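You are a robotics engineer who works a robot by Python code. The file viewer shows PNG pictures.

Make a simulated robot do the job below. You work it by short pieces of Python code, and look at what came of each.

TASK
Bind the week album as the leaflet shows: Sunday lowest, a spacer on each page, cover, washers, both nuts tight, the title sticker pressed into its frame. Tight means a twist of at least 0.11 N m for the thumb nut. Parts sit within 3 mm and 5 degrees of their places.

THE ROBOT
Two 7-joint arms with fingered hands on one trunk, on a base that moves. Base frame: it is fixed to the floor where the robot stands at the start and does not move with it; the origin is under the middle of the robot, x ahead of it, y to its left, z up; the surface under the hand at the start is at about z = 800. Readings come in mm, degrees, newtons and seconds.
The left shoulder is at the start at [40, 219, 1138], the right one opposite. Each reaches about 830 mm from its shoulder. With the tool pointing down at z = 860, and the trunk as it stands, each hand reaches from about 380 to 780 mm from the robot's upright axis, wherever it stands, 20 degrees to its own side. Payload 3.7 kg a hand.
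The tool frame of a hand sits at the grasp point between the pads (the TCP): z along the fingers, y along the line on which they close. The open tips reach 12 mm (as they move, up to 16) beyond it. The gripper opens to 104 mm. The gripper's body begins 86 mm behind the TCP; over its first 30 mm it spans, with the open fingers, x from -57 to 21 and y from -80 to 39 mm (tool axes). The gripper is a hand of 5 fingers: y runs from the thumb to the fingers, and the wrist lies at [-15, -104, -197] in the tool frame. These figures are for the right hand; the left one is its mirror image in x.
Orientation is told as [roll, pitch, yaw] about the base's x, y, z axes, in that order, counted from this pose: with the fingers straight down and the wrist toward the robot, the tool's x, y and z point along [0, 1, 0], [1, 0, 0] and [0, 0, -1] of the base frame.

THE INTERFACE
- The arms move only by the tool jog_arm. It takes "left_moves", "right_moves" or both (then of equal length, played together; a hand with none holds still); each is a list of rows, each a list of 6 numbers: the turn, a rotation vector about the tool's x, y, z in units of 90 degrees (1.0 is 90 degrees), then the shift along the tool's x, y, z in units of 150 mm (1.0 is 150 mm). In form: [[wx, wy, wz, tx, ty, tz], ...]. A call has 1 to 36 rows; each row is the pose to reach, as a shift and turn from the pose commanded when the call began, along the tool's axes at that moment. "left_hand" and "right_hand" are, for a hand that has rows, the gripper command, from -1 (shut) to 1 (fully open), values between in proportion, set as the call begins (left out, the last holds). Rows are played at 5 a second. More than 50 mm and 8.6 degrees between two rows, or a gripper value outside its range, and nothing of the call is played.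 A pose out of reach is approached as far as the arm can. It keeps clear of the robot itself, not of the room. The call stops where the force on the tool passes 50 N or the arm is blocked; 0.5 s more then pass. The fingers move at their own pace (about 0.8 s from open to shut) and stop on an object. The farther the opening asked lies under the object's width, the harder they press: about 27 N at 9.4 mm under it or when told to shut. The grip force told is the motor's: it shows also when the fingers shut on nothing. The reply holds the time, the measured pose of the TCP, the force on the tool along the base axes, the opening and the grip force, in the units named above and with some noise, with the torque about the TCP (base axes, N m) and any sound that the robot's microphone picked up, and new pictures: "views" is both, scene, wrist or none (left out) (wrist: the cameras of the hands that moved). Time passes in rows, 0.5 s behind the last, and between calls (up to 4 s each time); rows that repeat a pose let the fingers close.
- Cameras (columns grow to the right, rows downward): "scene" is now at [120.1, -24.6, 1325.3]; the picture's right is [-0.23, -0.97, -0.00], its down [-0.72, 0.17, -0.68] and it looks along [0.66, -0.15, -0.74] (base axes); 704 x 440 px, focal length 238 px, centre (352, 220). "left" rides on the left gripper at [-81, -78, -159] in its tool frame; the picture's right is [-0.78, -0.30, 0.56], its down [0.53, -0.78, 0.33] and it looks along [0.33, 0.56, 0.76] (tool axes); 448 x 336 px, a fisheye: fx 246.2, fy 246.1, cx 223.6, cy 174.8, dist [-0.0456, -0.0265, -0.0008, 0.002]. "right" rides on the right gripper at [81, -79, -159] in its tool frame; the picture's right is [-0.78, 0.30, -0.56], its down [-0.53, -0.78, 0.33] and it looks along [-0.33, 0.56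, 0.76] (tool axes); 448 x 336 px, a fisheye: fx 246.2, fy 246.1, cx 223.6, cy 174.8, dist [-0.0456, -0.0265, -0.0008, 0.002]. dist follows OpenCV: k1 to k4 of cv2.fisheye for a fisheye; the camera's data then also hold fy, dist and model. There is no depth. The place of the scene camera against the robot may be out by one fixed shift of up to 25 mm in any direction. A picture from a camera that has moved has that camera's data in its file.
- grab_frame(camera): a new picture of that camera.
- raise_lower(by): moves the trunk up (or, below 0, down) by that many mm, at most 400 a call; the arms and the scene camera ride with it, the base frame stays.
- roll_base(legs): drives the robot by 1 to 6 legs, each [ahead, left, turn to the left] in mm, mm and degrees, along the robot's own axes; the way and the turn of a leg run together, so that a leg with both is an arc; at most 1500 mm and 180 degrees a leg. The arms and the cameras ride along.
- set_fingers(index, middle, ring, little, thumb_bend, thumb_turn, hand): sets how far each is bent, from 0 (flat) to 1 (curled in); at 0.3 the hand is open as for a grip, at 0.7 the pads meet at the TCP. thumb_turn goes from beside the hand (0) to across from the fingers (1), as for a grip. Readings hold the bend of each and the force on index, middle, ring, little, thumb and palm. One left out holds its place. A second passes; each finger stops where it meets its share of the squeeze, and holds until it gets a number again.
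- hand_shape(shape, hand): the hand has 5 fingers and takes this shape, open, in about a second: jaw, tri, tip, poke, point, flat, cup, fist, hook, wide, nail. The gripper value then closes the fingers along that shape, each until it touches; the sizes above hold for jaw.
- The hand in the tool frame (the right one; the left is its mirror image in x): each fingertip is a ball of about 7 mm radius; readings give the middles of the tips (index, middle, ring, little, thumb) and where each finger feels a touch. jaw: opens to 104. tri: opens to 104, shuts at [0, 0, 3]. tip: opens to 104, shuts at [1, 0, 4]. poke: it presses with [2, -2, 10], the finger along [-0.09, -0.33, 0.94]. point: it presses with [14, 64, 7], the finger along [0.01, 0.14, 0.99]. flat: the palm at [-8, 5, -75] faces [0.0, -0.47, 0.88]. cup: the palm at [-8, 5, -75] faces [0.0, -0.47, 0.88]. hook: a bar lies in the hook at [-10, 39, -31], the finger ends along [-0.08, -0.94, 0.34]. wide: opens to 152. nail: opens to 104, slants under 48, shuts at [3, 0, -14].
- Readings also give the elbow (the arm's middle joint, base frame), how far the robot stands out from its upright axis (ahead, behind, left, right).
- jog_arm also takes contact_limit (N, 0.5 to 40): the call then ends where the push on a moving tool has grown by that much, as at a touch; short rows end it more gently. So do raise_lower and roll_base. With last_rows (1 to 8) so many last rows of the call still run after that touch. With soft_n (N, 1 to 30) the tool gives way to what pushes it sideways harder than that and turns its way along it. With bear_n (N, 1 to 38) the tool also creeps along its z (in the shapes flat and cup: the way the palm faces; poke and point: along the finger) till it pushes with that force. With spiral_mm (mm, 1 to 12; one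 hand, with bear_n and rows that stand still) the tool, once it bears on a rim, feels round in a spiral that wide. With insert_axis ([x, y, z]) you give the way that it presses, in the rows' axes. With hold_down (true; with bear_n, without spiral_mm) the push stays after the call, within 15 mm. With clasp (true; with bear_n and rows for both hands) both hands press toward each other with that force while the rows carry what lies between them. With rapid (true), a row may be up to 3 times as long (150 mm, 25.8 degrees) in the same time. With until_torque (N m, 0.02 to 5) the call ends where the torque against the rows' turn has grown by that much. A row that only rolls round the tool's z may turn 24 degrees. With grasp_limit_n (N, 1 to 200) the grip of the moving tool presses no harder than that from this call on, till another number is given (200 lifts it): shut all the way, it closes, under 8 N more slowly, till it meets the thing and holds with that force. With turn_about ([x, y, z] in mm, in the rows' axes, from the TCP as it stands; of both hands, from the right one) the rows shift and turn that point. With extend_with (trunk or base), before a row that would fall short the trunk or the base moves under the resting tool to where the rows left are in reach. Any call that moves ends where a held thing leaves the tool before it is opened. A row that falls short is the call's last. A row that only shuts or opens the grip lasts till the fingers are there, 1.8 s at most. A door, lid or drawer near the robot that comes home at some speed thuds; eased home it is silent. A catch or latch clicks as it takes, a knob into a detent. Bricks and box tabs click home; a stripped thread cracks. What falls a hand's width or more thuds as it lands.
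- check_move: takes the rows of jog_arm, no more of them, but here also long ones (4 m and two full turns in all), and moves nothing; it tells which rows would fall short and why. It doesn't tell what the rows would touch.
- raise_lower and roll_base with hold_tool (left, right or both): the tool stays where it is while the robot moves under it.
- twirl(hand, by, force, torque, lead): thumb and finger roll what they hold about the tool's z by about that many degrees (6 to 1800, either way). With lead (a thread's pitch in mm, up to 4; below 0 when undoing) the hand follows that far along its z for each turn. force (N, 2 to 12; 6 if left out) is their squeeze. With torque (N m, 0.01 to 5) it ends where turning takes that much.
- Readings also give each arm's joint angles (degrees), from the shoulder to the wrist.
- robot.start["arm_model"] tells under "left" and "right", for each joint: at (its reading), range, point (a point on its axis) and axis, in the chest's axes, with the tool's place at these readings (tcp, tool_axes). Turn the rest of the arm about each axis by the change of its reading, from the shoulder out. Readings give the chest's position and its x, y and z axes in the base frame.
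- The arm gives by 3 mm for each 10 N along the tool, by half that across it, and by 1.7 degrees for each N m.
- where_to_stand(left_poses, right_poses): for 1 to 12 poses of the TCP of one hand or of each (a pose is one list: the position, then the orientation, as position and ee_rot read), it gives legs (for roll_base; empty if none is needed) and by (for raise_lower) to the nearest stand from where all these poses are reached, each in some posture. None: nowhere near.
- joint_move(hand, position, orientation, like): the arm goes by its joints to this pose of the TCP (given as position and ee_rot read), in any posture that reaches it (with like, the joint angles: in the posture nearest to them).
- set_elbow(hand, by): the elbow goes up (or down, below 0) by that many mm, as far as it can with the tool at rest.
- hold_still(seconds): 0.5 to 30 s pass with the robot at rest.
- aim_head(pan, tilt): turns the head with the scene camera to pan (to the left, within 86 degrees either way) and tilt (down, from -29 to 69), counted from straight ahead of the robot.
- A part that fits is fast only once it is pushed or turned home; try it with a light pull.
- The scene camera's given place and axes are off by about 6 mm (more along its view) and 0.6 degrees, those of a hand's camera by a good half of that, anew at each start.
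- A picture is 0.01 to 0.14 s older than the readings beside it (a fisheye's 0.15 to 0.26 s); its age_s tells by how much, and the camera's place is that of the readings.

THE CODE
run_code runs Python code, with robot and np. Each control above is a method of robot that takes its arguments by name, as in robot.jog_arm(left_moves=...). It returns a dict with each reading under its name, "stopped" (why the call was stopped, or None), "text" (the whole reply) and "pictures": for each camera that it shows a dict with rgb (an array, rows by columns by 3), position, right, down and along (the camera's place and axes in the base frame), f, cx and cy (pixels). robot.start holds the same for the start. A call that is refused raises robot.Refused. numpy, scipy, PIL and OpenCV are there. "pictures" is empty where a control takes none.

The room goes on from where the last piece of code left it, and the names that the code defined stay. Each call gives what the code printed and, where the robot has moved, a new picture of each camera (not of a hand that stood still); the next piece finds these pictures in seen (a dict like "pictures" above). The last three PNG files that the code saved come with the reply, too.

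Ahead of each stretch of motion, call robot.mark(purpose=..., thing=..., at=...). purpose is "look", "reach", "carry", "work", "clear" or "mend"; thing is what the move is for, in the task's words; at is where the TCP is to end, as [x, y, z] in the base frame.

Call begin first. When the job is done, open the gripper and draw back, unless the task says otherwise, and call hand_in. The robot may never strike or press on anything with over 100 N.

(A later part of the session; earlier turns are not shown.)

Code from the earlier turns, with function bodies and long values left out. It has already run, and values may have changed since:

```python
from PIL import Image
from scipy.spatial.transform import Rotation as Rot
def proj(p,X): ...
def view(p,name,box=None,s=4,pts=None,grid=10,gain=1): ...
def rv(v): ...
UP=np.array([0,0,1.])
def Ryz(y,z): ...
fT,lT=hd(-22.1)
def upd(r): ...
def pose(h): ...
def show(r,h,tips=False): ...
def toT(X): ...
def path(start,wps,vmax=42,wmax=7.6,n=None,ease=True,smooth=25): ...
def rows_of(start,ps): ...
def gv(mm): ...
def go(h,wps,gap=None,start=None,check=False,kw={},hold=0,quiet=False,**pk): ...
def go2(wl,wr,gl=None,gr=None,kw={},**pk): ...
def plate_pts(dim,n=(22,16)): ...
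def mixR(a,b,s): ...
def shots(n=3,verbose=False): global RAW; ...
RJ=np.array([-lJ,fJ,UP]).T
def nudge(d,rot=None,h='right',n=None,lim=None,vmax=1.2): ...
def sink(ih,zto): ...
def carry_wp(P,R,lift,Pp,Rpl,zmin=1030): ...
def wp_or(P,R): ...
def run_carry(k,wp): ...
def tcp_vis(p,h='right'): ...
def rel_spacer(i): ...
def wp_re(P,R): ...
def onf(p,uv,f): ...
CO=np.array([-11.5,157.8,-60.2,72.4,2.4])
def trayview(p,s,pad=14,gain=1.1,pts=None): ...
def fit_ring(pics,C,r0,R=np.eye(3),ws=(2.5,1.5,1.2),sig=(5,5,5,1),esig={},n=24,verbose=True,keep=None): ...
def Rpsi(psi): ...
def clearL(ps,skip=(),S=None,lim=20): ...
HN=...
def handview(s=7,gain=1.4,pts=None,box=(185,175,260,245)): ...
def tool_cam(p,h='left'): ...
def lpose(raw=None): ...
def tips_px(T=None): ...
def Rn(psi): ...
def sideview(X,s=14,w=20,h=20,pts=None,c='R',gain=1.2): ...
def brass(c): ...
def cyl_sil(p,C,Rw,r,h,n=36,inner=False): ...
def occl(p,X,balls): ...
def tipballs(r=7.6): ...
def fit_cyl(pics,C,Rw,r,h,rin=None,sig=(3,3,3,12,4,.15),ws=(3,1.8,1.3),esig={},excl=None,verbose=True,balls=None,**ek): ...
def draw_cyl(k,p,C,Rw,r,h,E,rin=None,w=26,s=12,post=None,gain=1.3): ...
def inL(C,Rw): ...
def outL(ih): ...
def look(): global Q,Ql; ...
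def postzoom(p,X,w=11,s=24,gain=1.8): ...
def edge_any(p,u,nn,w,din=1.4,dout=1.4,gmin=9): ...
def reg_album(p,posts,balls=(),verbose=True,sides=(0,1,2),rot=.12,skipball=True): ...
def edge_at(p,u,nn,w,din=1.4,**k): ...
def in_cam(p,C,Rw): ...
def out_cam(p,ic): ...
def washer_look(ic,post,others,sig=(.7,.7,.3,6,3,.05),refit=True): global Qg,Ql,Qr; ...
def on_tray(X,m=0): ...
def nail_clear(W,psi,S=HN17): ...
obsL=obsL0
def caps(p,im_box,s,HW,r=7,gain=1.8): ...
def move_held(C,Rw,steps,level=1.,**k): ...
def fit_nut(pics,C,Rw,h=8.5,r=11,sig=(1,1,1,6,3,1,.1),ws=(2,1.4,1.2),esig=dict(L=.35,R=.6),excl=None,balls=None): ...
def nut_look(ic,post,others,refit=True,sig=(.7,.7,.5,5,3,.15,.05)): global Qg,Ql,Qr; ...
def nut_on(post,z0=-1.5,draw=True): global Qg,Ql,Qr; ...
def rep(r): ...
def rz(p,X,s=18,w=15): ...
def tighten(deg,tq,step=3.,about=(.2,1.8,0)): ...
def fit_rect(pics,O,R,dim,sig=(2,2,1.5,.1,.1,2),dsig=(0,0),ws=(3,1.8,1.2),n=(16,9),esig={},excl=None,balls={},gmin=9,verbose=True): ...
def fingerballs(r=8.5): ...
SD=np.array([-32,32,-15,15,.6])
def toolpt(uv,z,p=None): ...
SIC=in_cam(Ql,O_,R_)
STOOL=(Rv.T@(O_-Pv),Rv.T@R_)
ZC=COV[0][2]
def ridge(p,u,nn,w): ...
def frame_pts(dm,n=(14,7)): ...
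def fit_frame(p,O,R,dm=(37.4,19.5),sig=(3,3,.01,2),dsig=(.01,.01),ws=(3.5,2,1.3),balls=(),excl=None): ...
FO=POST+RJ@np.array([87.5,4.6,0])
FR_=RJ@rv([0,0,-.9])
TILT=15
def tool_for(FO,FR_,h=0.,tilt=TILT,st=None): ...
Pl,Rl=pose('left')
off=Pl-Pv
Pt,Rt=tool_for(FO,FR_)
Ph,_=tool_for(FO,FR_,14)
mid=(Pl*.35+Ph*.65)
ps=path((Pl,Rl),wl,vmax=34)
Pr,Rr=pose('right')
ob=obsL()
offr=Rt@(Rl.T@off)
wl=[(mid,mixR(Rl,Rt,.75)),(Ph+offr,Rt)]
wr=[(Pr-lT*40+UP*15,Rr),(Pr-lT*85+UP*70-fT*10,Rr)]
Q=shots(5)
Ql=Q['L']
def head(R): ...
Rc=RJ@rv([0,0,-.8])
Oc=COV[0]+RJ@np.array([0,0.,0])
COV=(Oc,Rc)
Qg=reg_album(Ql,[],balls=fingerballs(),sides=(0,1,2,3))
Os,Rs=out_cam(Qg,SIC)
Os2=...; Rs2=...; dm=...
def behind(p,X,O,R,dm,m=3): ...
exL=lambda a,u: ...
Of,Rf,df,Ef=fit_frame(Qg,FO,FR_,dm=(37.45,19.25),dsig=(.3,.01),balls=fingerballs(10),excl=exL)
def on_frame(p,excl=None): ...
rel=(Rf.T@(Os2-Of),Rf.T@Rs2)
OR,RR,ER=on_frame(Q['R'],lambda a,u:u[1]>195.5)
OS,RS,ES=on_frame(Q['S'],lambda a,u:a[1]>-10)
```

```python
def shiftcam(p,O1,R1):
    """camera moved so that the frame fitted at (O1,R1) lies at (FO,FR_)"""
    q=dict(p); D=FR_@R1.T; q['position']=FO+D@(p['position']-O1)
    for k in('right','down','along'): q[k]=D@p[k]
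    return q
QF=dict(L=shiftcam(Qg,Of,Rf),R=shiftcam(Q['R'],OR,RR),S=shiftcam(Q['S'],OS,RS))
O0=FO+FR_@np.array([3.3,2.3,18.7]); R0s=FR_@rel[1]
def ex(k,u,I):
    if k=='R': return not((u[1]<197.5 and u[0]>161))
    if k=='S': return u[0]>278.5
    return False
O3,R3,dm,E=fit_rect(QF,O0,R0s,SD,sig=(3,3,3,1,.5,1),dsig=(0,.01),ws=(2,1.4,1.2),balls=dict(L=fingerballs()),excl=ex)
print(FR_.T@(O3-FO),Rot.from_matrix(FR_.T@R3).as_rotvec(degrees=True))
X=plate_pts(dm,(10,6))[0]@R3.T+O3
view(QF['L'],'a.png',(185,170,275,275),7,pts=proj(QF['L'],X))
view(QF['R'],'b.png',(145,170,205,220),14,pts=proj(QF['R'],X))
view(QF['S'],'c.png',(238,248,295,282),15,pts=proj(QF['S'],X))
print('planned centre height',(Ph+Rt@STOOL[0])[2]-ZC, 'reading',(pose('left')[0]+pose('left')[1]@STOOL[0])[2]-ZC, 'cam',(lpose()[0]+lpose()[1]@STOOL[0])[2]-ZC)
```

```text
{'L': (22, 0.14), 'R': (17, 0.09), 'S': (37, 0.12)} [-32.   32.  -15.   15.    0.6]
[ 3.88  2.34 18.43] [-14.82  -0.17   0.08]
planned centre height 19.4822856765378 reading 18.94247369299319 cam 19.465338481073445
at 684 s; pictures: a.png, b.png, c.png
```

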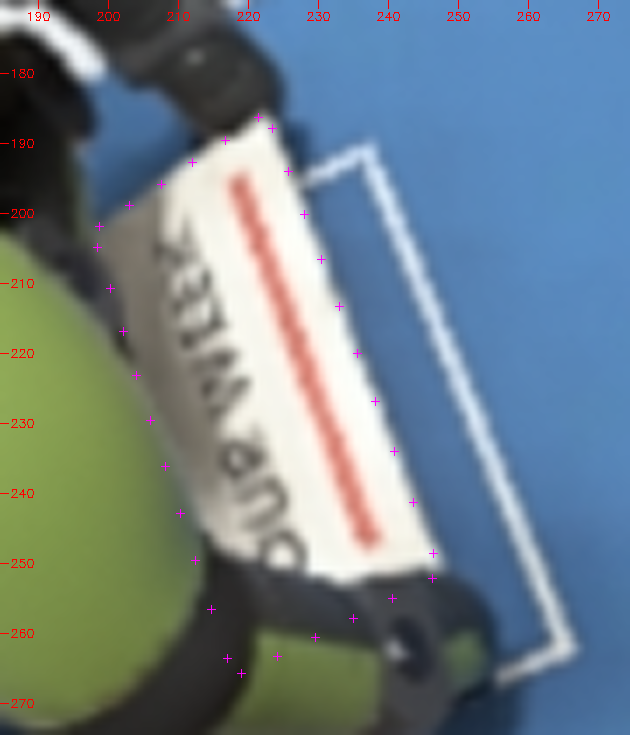

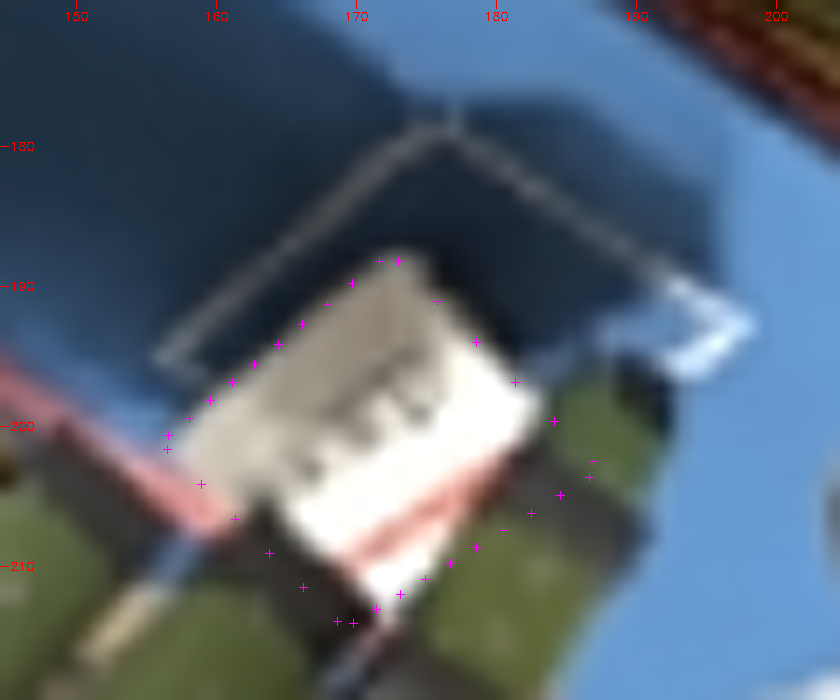

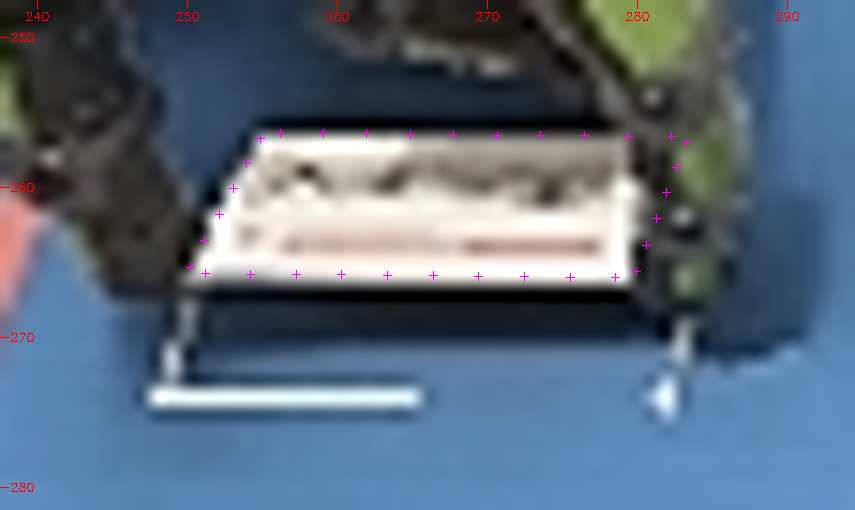

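```python
SIC=in_cam(QF['L'],O3,R3)
P,R=pose('left')
robot.mark(purpose='carry',thing='title sticker',at=[float(x) for x in P+RJ@np.array([-3.8,-2,-13.7])])
r=nudge([[-3.0,-1.6,-6],[-3.9,-2.1,-11.5]],h='left',vmax=3.5)
def stk_measure(guess,exs=None,tilt=None,held=True):
    global Q,Ql,QF,O3,R3
    Q=shots(5); Ql=Q['L']
    Qg=reg_album(Ql,[],balls=fingerballs(),sides=(0,1,2,3))
    Os=FO+FR_@np.array(guess); Rs=FR_@rv([-(TILT if tilt is None else tilt),0,0])
    bl=fingerballs(10)
    Of,Rf,df,Ef=fit_frame(Qg,FO+RJ@[1,0,0],FR_,dm=(37.45,19.25),ws=(2,1.5,1.3),balls=bl,excl=lambda a,u:behind(Qg,FO+FR_@a,Os,Rs,SD,3.5) or a[1]>0)
    out={}
    for k in 'RS':
        p=Q[k]; O1,R1,d1,E1=fit_frame(p,FO,FR_,dm=(37.45,19.25),sig=(2,2,.01,.3),ws=(1.5,1.2),balls=bl,excl=lambda a,u:behind(p,FO+FR_@a,Os,Rs,SD,3.5)); out[k]=shiftcam(p,O1,R1)
    QF=dict(L=shiftcam(Qg,Of,Rf),**out)
    if held: Oh,Rh=out_cam(QF['L'],SIC); print('L only',FR_.T@(Oh-FO))
    O3,R3,dm,E=fit_rect(QF,Os,Rs,SD,sig=(2,2,2,1,.5,1.5),dsig=(0,.01),ws=(1.8,1.3,1.1),balls={k:fingerballs() for k in QF},excl=exs)
    print('joint',FR_.T@(O3-FO),Rot.from_matrix(FR_.T@R3).as_rotvec(degrees=True))
    X=np.r_[plate_pts(dm,(10,6))[0]@R3.T+O3,frame_pts((37.45,19.25),(6,3))[0]@FR_.T+FO]
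    for k,nm,h,s in(('L','a.png',55,7),('R','b.png',30,13),('S','c.png',26,15)):
        c=proj(QF[k],FO)[0]; view(QF[k],nm,(c[0]-h,c[1]-h,c[0]+h,c[1]+h),s,pts=proj(QF[k],X))
stk_measure([0,.3,7])
```

```text
stopped None | t 684.8 | left [512.7, 18.8, 867.2] [-14.9, 0.1, -112.6] F [-0.2, 0.6, -0.2] M [0.0, 0.01, 0.0] gap 63.6 grip 3.6 ff [2.9, 0.1, 0.1, 0.1, 2.8, 0.0]
   q [81.3, 35.5, -90.6, 81.4, 123.3, -76.6, -60.2] elbow [426.3, 316.6, 1089.5] chest [69.7, -25.8, 1131.2]
reg: cam shift [1.56 1.6  0.19] rot [ 0.02 -0.05  0.  ] cover [-0.06 -0.06 -0.04] 34 0.28 0 []
frame [88.5   4.63 -6.78] rot -0.84 [37.45 19.25] 13 0.08
frame [88.08  4.25 -6.78] rot -0.97 [37.45 19.25] 16 0.13
frame [88.82  4.36 -6.78] rot -0.84 [37.45 19.25] 9 0.08
L only [-0.42  0.19  7.62]
{'L': (22, 0.15), 'R': (21, 0.12), 'S': (35, 0.3)} [-32.   32.  -15.   15.    0.6]
joint [-0.43  0.03  7.6 ] [-16.63  -0.45   0.53]
at 685 s; pictures: scene, left, a.png, b.png, c.png
```

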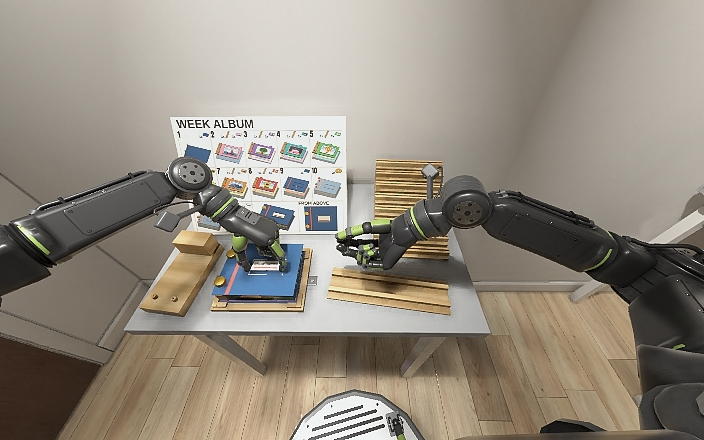

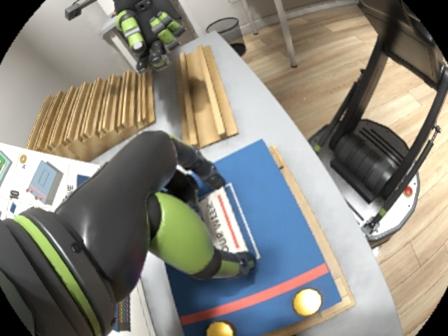

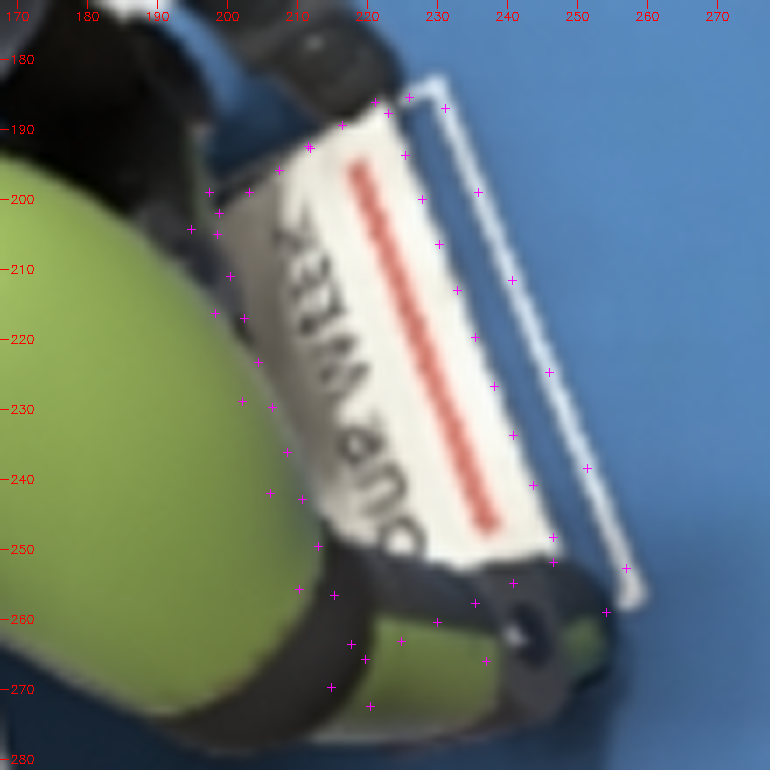

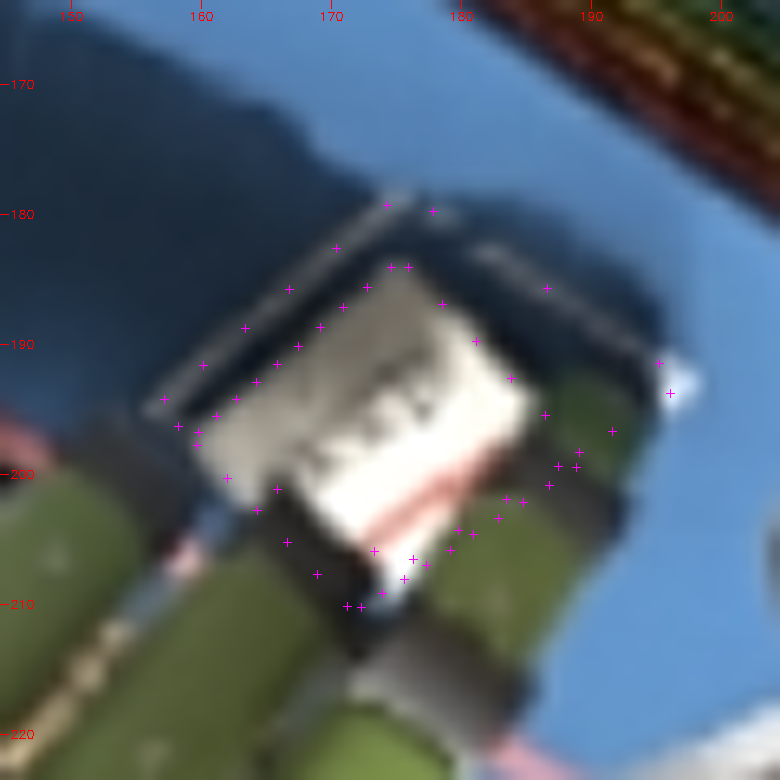

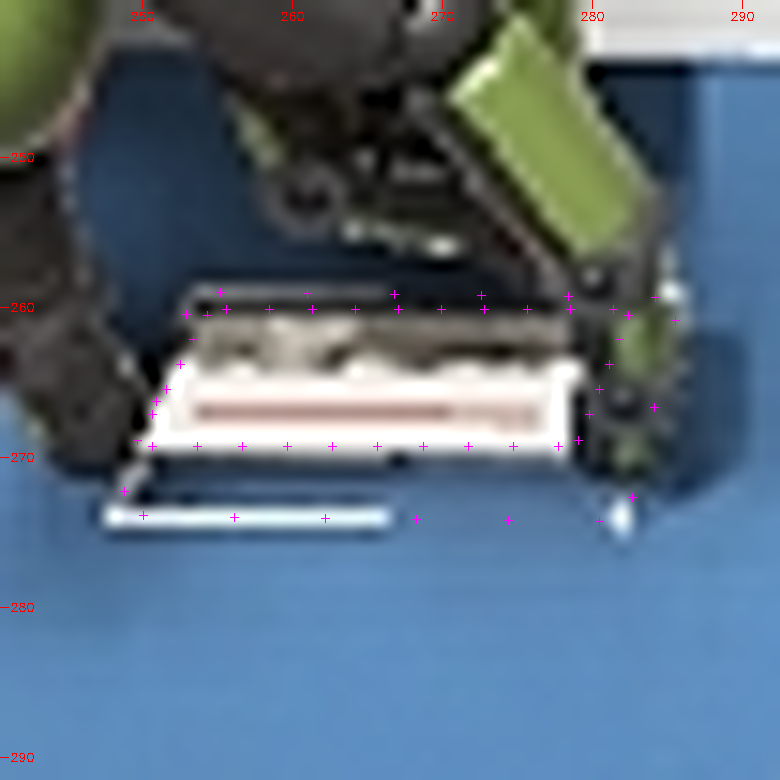

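```python
r=nudge([[.3,.1,-3.2]],h='left',vmax=1.1,lim=2)
print(r['left_fingertips'],[l for l in r['text'].split('\n') if 'left' in l and ('touch' in l or 'mean' in l)])
stk_measure([0,.2,4.8])
```

```text
stopped stopped in row 3 (left hand): the force on the tool changed by as much as was asked; the commanded pose now lies on the row's line, as far along as the tool got | t 685.9 | left [513.6, 17.1, 865.0] [-14.9, 0.1, -112.6] F [0.2, 0.1, 0.2] M [0.05, -0.06, 0.03] gap 63.6 grip 3.6 ff [2.8, 0.0, 0.0, 0.0, 3.1, 0.1]
   q [81.1, 35.3, -90.5, 81.3, 123.1, -76.6, -60.3] elbow [424.3, 315.5, 1088.7] chest [69.8, -25.9, 1131.2]
[[-0.9, 36.1, 3.9], [8.8, -3.7, -55.7], [25.1, -6.4, -62.1], [35.9, -6.1, -67.6], [-1.4, -38.5, 2.1]] ['left_touch: [[-0.8, 31.0, 4.1], -, -, -, [-0.3, -33.6, 4.4]]']
reg: cam shift [ 1.79  1.44 -0.12] rot [ 0.02 -0.05  0.01] cover [-0.07 -0.06 -0.03] 34 0.23 0 []
frame [88.5   4.74 -6.78] rot -0.81 [37.45 19.25] 14 0.07
frame [87.78  4.12 -6.78] rot -0.95 [37.45 19.25] 9 0.1
frame [88.86  4.43 -6.78] rot -0.76 [37.45 19.25] 11 0.13
L only [-0.24  0.69  4.85]
{'L': (24, 0.16), 'R': (20, 0.12), 'S': (35, 0.21)} [-32.   32.  -15.   15.    0.6]
joint [-0.41  0.49  5.37] [-15.33  -0.6    0.37]
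at 686 s; pictures: scene, a.png, b.png, c.png
```

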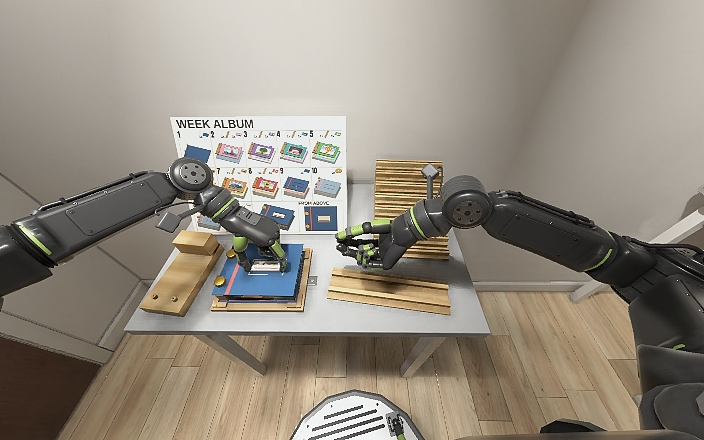

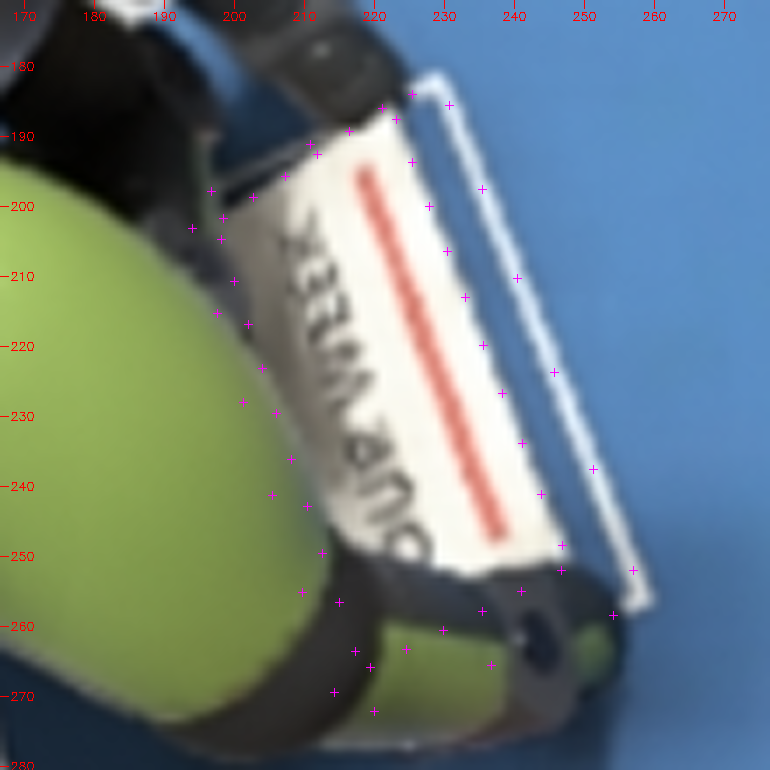

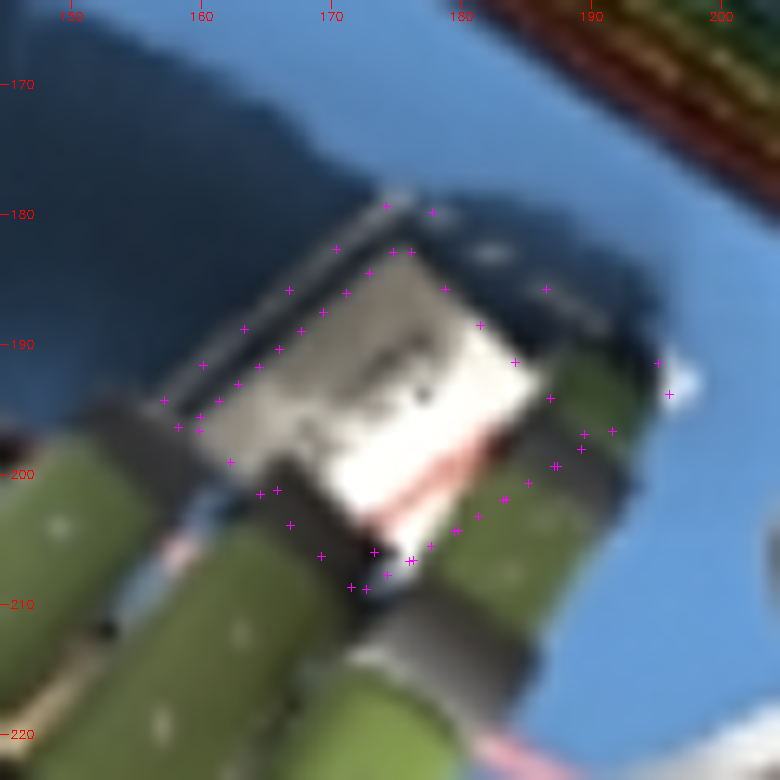

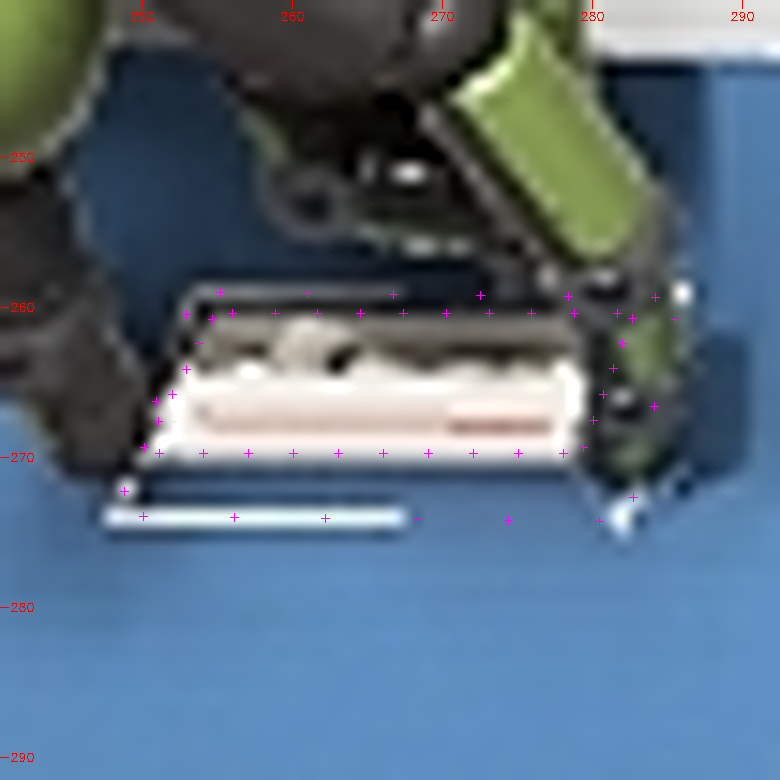

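```python
P,R=pose('left')
Rup=FR_@STOOL[1].T
Rup=Ryz(Rup[:,1]-UP*(Rup[:,1]@UP),-UP)
Cs=P+R@STOOL[0]; Cs[2]=0
Pc=Cs+UP*(P[2]+15)+Rup@np.array([1.,0,0])
start=(P,R)
rows=rows_of(start,[(P+UP*.4,R)]*3+path((P+UP*.4,R),[(P+UP*9,R),(Pc,Rup)],vmax=8,wmax=6,smooth=3))
print(len(rows))
robot.mark(purpose='carry',thing='title sticker',at=[float(x) for x in Pc])
r=upd(robot.jog_arm(left_moves=rows,left_hand=gv(74))); show(r,'left',True)
stk_measure([0,.2,.8],tilt=0,held=False)
```

```text
9
stopped None | t 688.6 | left [523.0, 16.1, 880.4] [-0.1, -0.1, -112.6] F [0.1, 0.8, 0.6] M [0.01, -0.04, 0.05] gap 77.7 grip 0.2 ff [0.0, 0.0, 0.0, 0.1, 0.0, 0.0]
   q [81.6, 42.3, -87.7, 93.5, 115.5, -66.3, -61.0] elbow [409.5, 347.2, 1096.9] chest [69.6, -25.6, 1131.2]
   tips [[0.0, 43.8, 3.9], [8.9, -3.6, -47.3], [25.2, -7.3, -54.6], [35.9, -8.3, -62.2], [-0.7, -45.4, 2.6]] bend [0.41, 0.93, 0.95, 0.96, 0.4, 1.0]
reg: cam shift [1.07 1.79 0.94] rot [ 0.04 -0.03  0.05] cover [-0.04 -0.07  0.06] 39 0.34 0 []
frame [89.25  6.32 -6.78] rot -1.02 [37.45 19.25] 22 0.09
frame [88.15  4.18 -6.78] rot -0.87 [37.45 19.25] 30 0.53
frame [88.61  4.32 -6.78] rot -0.78 [37.45 19.25] 18 0.14
{'L': (45, 0.09), 'R': (36, 0.09), 'S': (45, 0.22)} [-32.   32.  -15.   15.    0.6]
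joint [-1.05 -0.17  2.14] [ 0.16 -0.06  0.74]
at 689 s; pictures: scene, left, a.png, b.png, c.png
```

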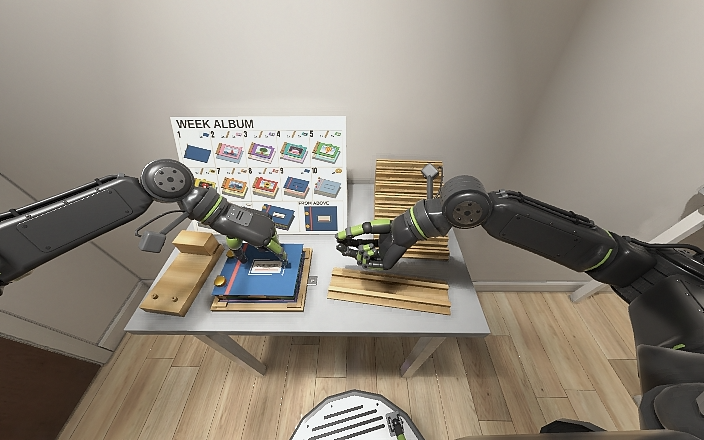

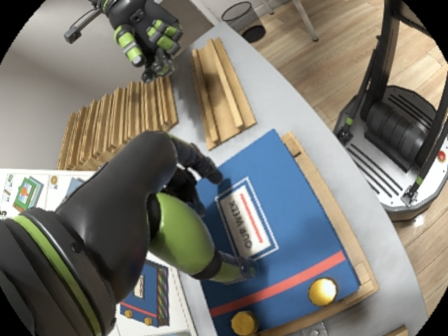

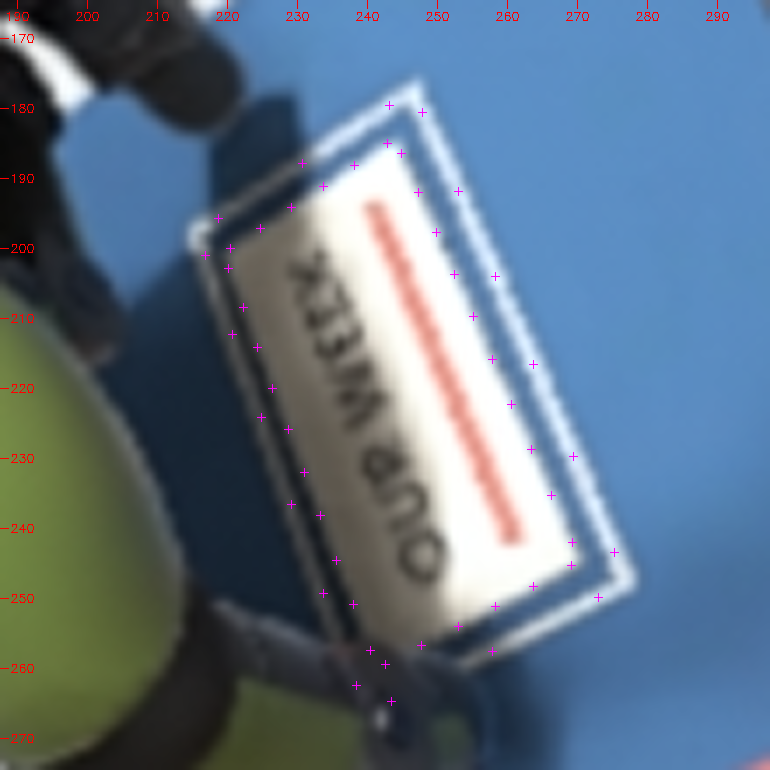

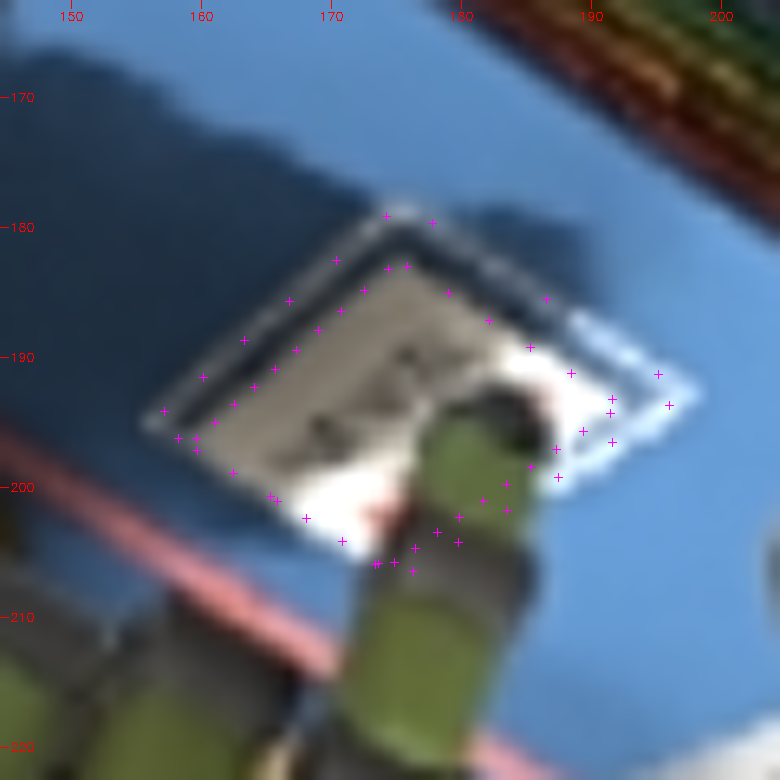

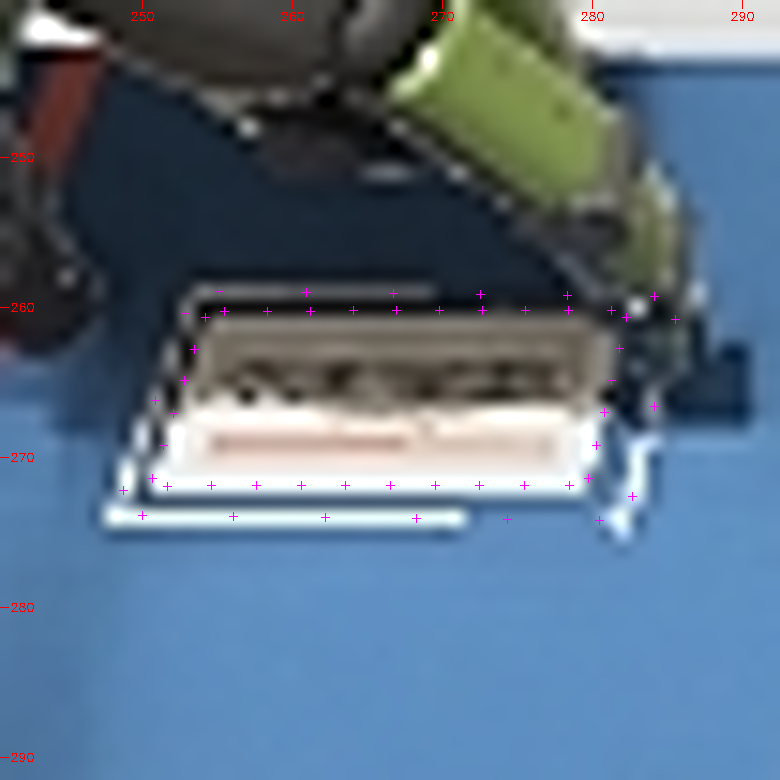

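```python
Q0=dict(Q)
P,R=pose('left')
Pv,Rv=lpose(); dcam=QF['L']['position']-Ql['position']
print('tcp in frame',FR_.T@(Pv+dcam-FO))
tc=FR_.T@(Pv+dcam-FO); d=FR_@np.array([-1-tc[0],0.6-tc[1],0]); d=np.clip(d,-3,3); print(d)
robot.mark(purpose='work',thing='title sticker',at=[float(x) for x in P+d-UP*14])
r=go('left',[(P+d-UP*9,R)],gap=0,n=5,kw=dict(grasp_limit_n=12)); print(r['left_fingertips'])
r=upd(robot.jog_arm(left_moves=[[0]*6]*8,bear_n=10)); show(r,'left',True)
print([l for l in r['text'].split('\n') if 'left' in l and ('touch' in l or 'mean' in l) or 'sound' in l or 'heard' in l])
Q=shots(3); Ql=Q['L']
view(Ql,'a.png',(165,130,345,336),4,gain=1.2)
Image.fromarray(np.hstack([view(Q0['R'],None,(120,140,240,240),6,gain=1.2),view(Q['R'],None,(120,140,240,240),6,gain=1.2)])).save('b.png')
Image.fromarray(np.hstack([view(Q0['S'],None,(200,232,320,312),6),view(Q['S'],None,(200,232,320,312),6)])).save('c.png')
```

```text
tcp in frame [-1.66  1.27 27.47]
[-0.87 -0.35  0.  ]
stopped None | t 690.1 | left [522.7, 16.5, 870.0] [-0.2, -0.1, -112.5] F [0.1, 0.3, -0.1] M [0.0, 0.03, 0.01] gap 51.1 grip 0.2 ff [0.0, 0.0, 0.1, 0.1, 0.0, 0.0]
   q [80.5, 42.3, -88.0, 93.3, 114.9, -65.5, -61.5] elbow [410.1, 348.1, 1091.8] chest [69.6, -25.7, 1131.2]
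[[-0.3, 29.8, 3.9], [8.9, -3.6, -47.3], [25.2, -7.3, -54.6], [35.9, -8.3, -62.2], [-0.4, -35.9, 3.0]]
stopped None | t 692.2 | left [525.0, 17.0, 866.7] [0.0, 0.1, -112.6] F [0.9, 3.0, 10.4] M [0.15, -0.03, -0.01] gap 0.0 grip 12.0 ff [0.1, 0.0, 0.0, 0.0, 15.3, 0.0]
   q [80.1, 42.0, -87.9, 92.7, 114.4, -65.5, -61.8] elbow [407.7, 348.2, 1090.4] chest [69.4, -25.2, 1130.8]
   tips [[-1.3, 1.7, 4.0], [8.8, -3.6, -48.1], [24.2, -7.0, -57.2], [34.9, -7.5, -63.3], [0.0, -9.4, 4.4]] bend [0.7, 0.94, 0.96, 0.97, 0.7, 1.0]
['left_mean force: [-0.39, -0.08, 8.94]', 'left_touch: [-, -, -, -, [-3.4, -9.2, 10.4]]']
at 692 s; pictures: scene, left, a.png, b.png, c.png
```

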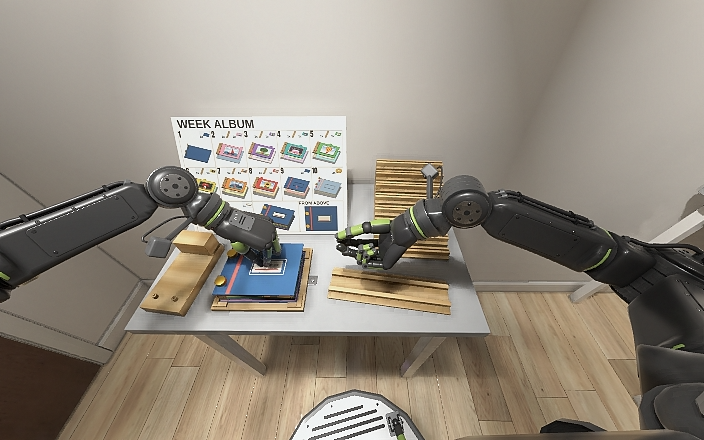

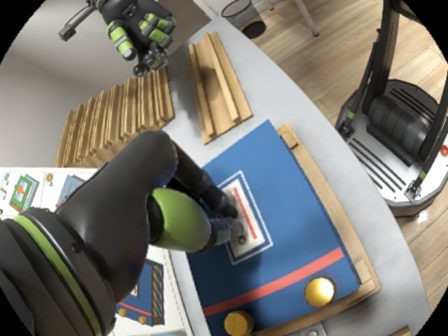

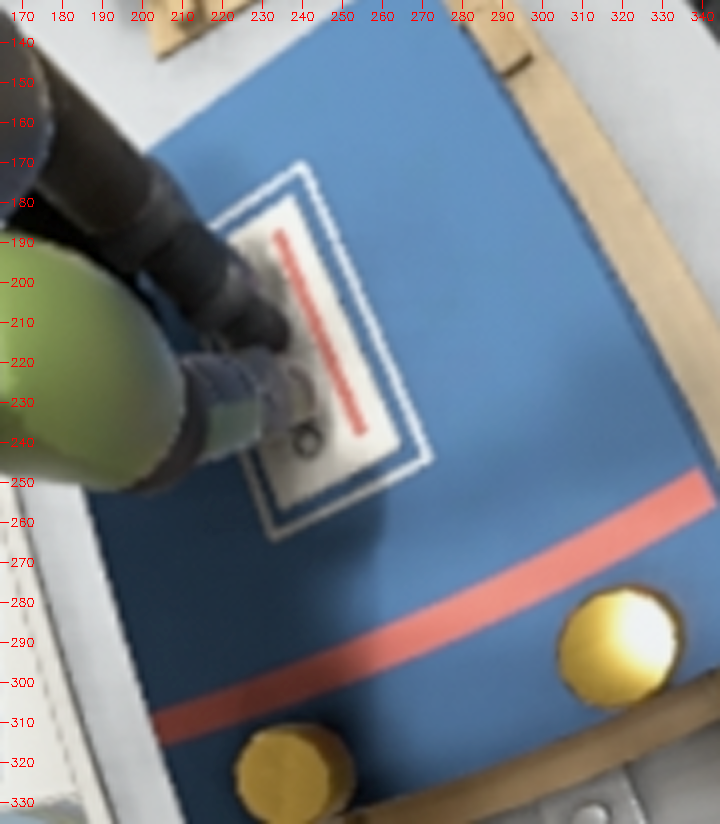

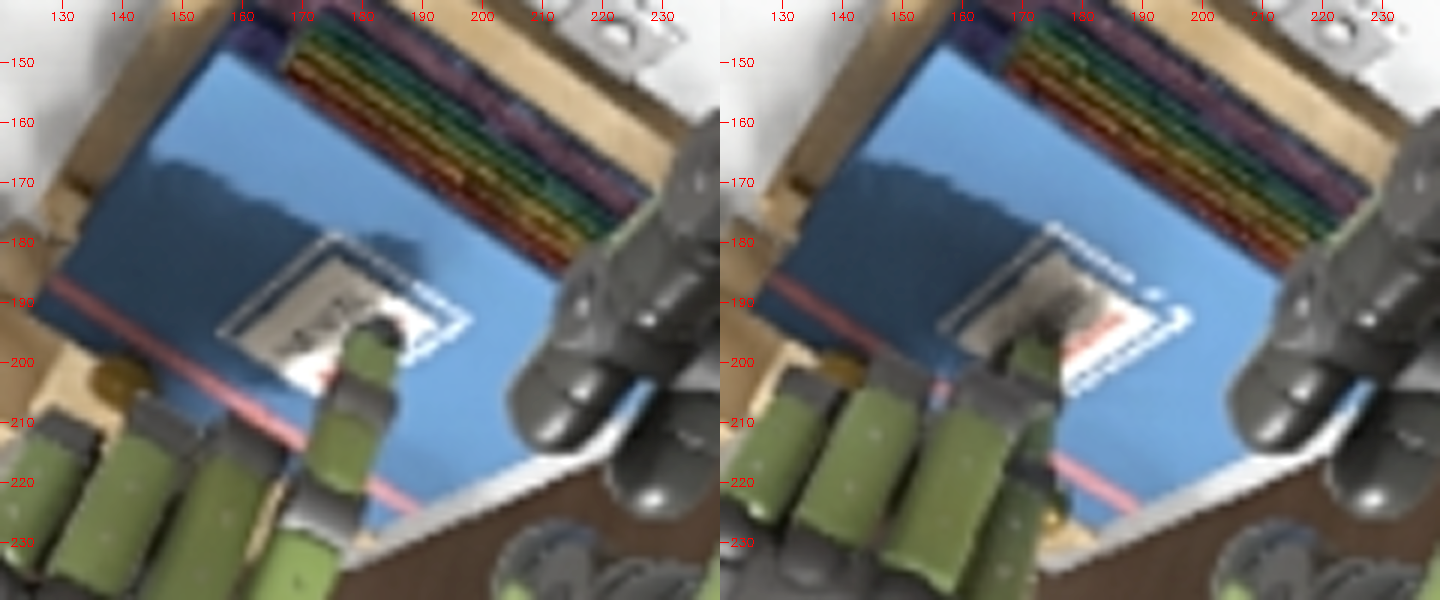

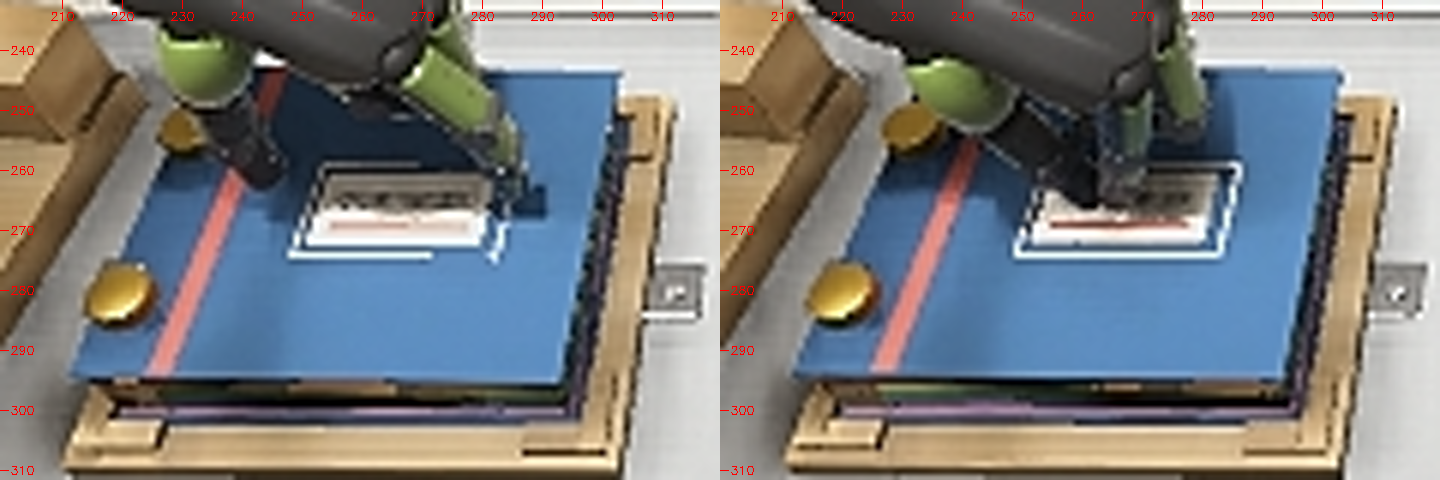

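```python
def stk_flat(n=5,excl=None,pic='a.png',bl=None):
    global Q,Ql
    Q=shots(n); Ql=Q['L']; bl=fingerballs(10) if bl is None else bl
    Qg=reg_album(Ql,[],balls=bl,sides=(0,1,2,3),verbose=False)
    Of,Rf,df,Ef=fit_frame(Qg,FO+RJ@[1,0,0],FR_,dm=(37.45,19.25),ws=(3,1.5,1.3),balls=bl,dsig=(.2,.2),excl=excl)
    q=shiftcam(Qg,Of,Rf)
    O3,R3,dm,E=fit_rect(dict(L=q),FO+FR_@np.array([-1,0,1.6]),FR_,[-32,32,-15,15,1.4],sig=(2,2,.01,.01,.01,2),dsig=(.3,.3),ws=(2,1.3,1.1),balls=dict(L=bl))
    print('sticker',FR_.T@(O3-FO),Rot.from_matrix(FR_.T@R3).as_rotvec(degrees=True))
    c=proj(q,FO)[0]; view(q,pic,(c[0]-55,c[1]-55,c[0]+55,c[1]+55),8,pts=np.r_[np.array([e[1] for e in E['L']]),np.array([e[1] for e in Ef])])
    return q
Pv,Rv=lpose()
bl=fingerballs(10)+[(Pv+Rv@np.array([0,-14,-6.]),12)]
qa=stk_flat(bl=bl)
```

```text
frame [88.89  4.67 -6.78] rot -0.79 [37.26 19.25] 24 0.08
{'L': (29, 0.06)} [-31.98  31.98 -14.91  14.91   1.4 ]
sticker [-0.67  0.27  1.6 ] [-0.   -0.    0.99]
at 692 s; pictures: a.png
```

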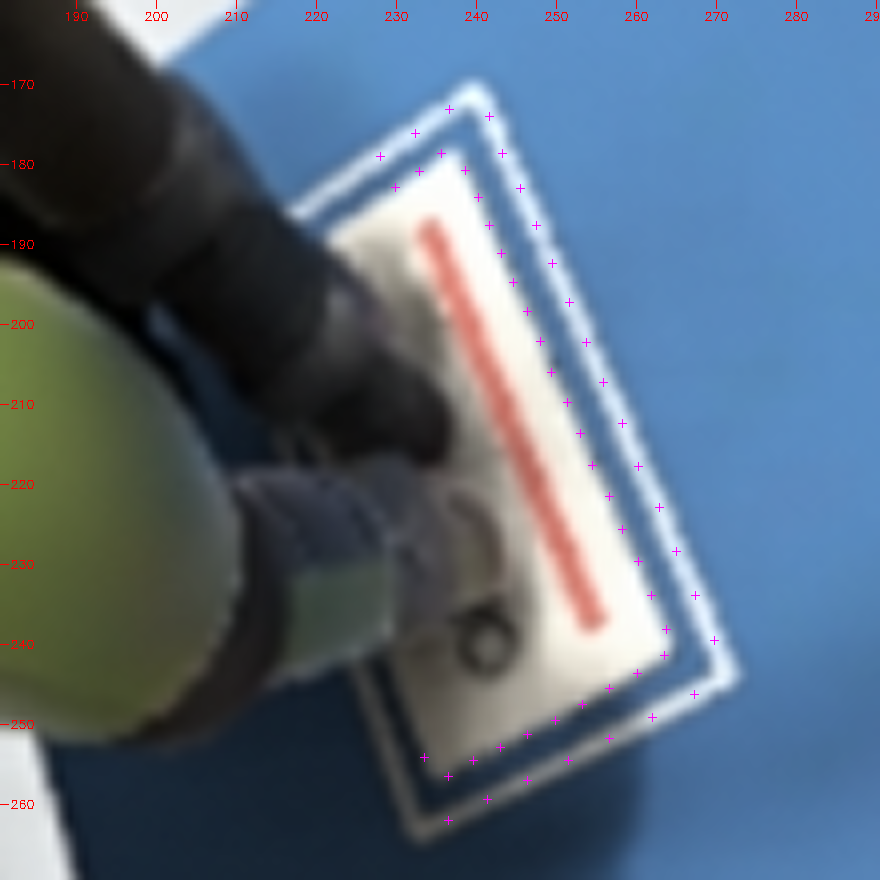

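```python
def info(r): print([l for l in r['text'].split('\n') if 'left' in l and ('touch' in l or 'mean' in l) or 'sound' in l or 'heard' in l or 'click' in l])
P,R=pose('left')
robot.mark(purpose='work',thing='title sticker',at=[float(x) for x in P])
r=upd(robot.jog_arm(left_moves=[[0]*6]*6,bear_n=17)); show(r,'left',True); info(r)
P,R=pose('left')
r=go('left',[(P+UP*10,R)],n=3,ease=False)
P,R=pose('left')
r=go('left',[(P-UP*2+RJ[:,0]*1.5,R)],n=4,gap=33,ease=False); print(r['left_fingertips'])
Q=shots(3); Ql=Q['L']
view(Ql,'a.png',(185,160,290,275),7,gain=1.2)
print(FR_.T@(lpose()[0]+dcam-FO))
```

```text
stopped None | t 693.9 | left [523.1, 14.9, 866.3] [0.2, 0.1, -112.5] F [-1.0, 2.7, 18.7] M [0.24, -0.08, -0.01] gap 0.0 grip 11.9 ff [0.0, 0.0, 0.0, 0.1, 20.3, 0.1]
   q [79.9, 42.0, -87.8, 92.8, 114.3, -65.3, -61.7] elbow [410.4, 345.4, 1089.4] chest [67.4, -24.8, 1131.1]
   tips [[-1.9, 3.5, 4.0], [9.2, -4.3, -51.9], [25.6, -5.8, -60.1], [35.8, -6.6, -66.5], [1.5, -7.9, 4.3]] bend [0.69, 0.96, 0.98, 0.99, 0.7, 1.0]
['left_mean force: [-0.81, 3.65, 16.48]', 'left_touch: [-, -, -, -, [-0.8, -10.1, 11.3]]']
stopped None | t 695.1 | left [522.5, 15.7, 868.7] [-0.1, -0.1, -112.6] F [-0.4, -0.6, -0.1] M [0.03, -0.03, 0.01] gap 0.0 grip 12.1 ff [0.1, 0.0, 0.0, 0.1, 0.1, 0.0]
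   q [79.9, 42.1, -87.5, 93.0, 114.5, -65.6, -61.6] elbow [408.2, 345.4, 1089.9] chest [69.6, -25.8, 1129.8]
stopped None | t 696.8 | left [522.3, 16.0, 866.4] [-0.1, -0.1, -112.6] F [0.6, 0.3, 2.6] M [0.01, 0.03, 0.0] gap 33.3 grip 0.1 ff [1.2, 0.1, 0.0, 0.0, 1.3, 0.0]
   q [79.7, 42.1, -87.5, 93.2, 114.2, -65.4, -61.4] elbow [408.6, 348.8, 1090.1] chest [69.4, -25.8, 1129.9]
[[0.1, 24.5, 3.8], [9.0, -3.3, -46.9], [24.8, -6.7, -54.6], [36.8, -8.5, -62.5], [-0.3, -24.9, 3.3]]
[-0.78  0.21 14.27]
at 697 s; pictures: scene, left, a.png
```

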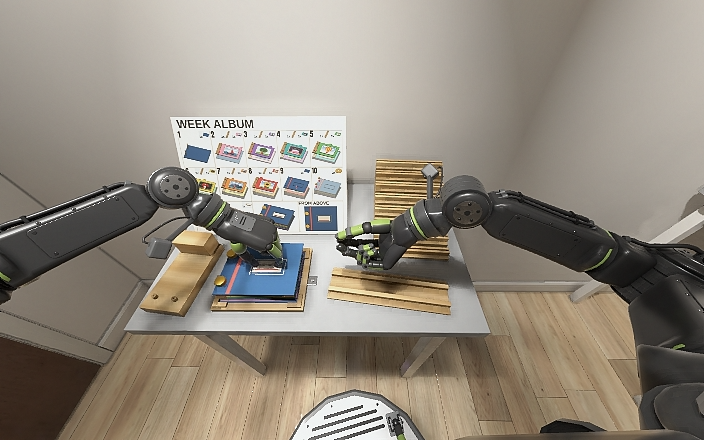

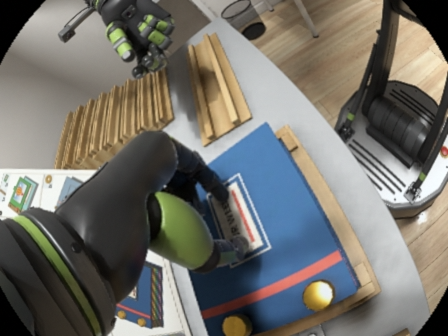

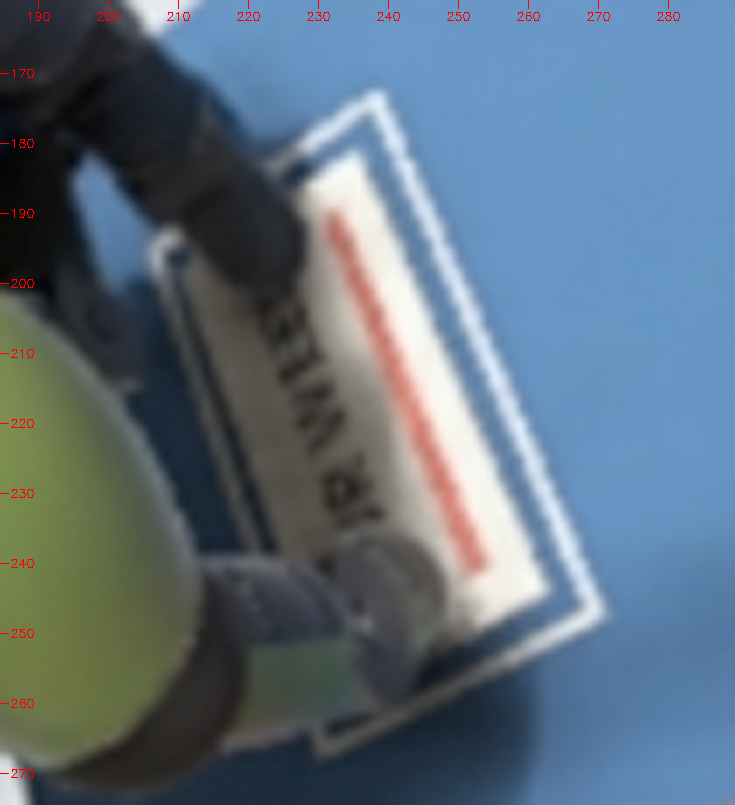

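```python
r=upd(robot.jog_arm(left_moves=[[0]*6]*8,bear_n=18)); show(r,'left',True); info(r)
qb=stk_flat()
print(FR_.T@(lpose()[0]+qb['position']-Ql['position']-FO))
```

```text
stopped None | t 698.7 | left [520.8, 13.4, 866.6] [0.1, -0.5, -112.6] F [-0.2, 2.7, 18.3] M [-0.13, 0.14, -0.06] gap 31.0 grip 0.1 ff [13.4, 0.0, 0.1, 0.1, 4.9, 0.0]
   q [79.3, 41.9, -87.2, 92.7, 114.3, -65.4, -61.9] elbow [404.9, 347.1, 1086.7] chest [68.2, -24.8, 1130.6]
   tips [[-1.3, 21.8, 4.7], [9.0, -3.3, -46.9], [24.8, -6.7, -54.6], [36.8, -8.5, -62.5], [-0.1, -23.8, 2.6]] bend [0.57, 0.93, 0.95, 0.96, 0.56, 1.0]
['left_mean force: [-0.98, 2.22, 16.08]', 'left_touch: [[-3.1, 23.6, 12.3], -, -, -, [-4.3, -28.2, 11.5]]']
frame [88.74  7.98 -6.78] rot -0.38 [37.33 19.23] 26 0.09
{'L': (32, 0.07)} [-31.96  31.96 -14.76  14.76   1.4 ]
sticker [-0.84  0.17  1.6 ] [-0.    0.    0.87]
[-0.81  0.78 13.72]
at 699 s; pictures: scene, a.png
```

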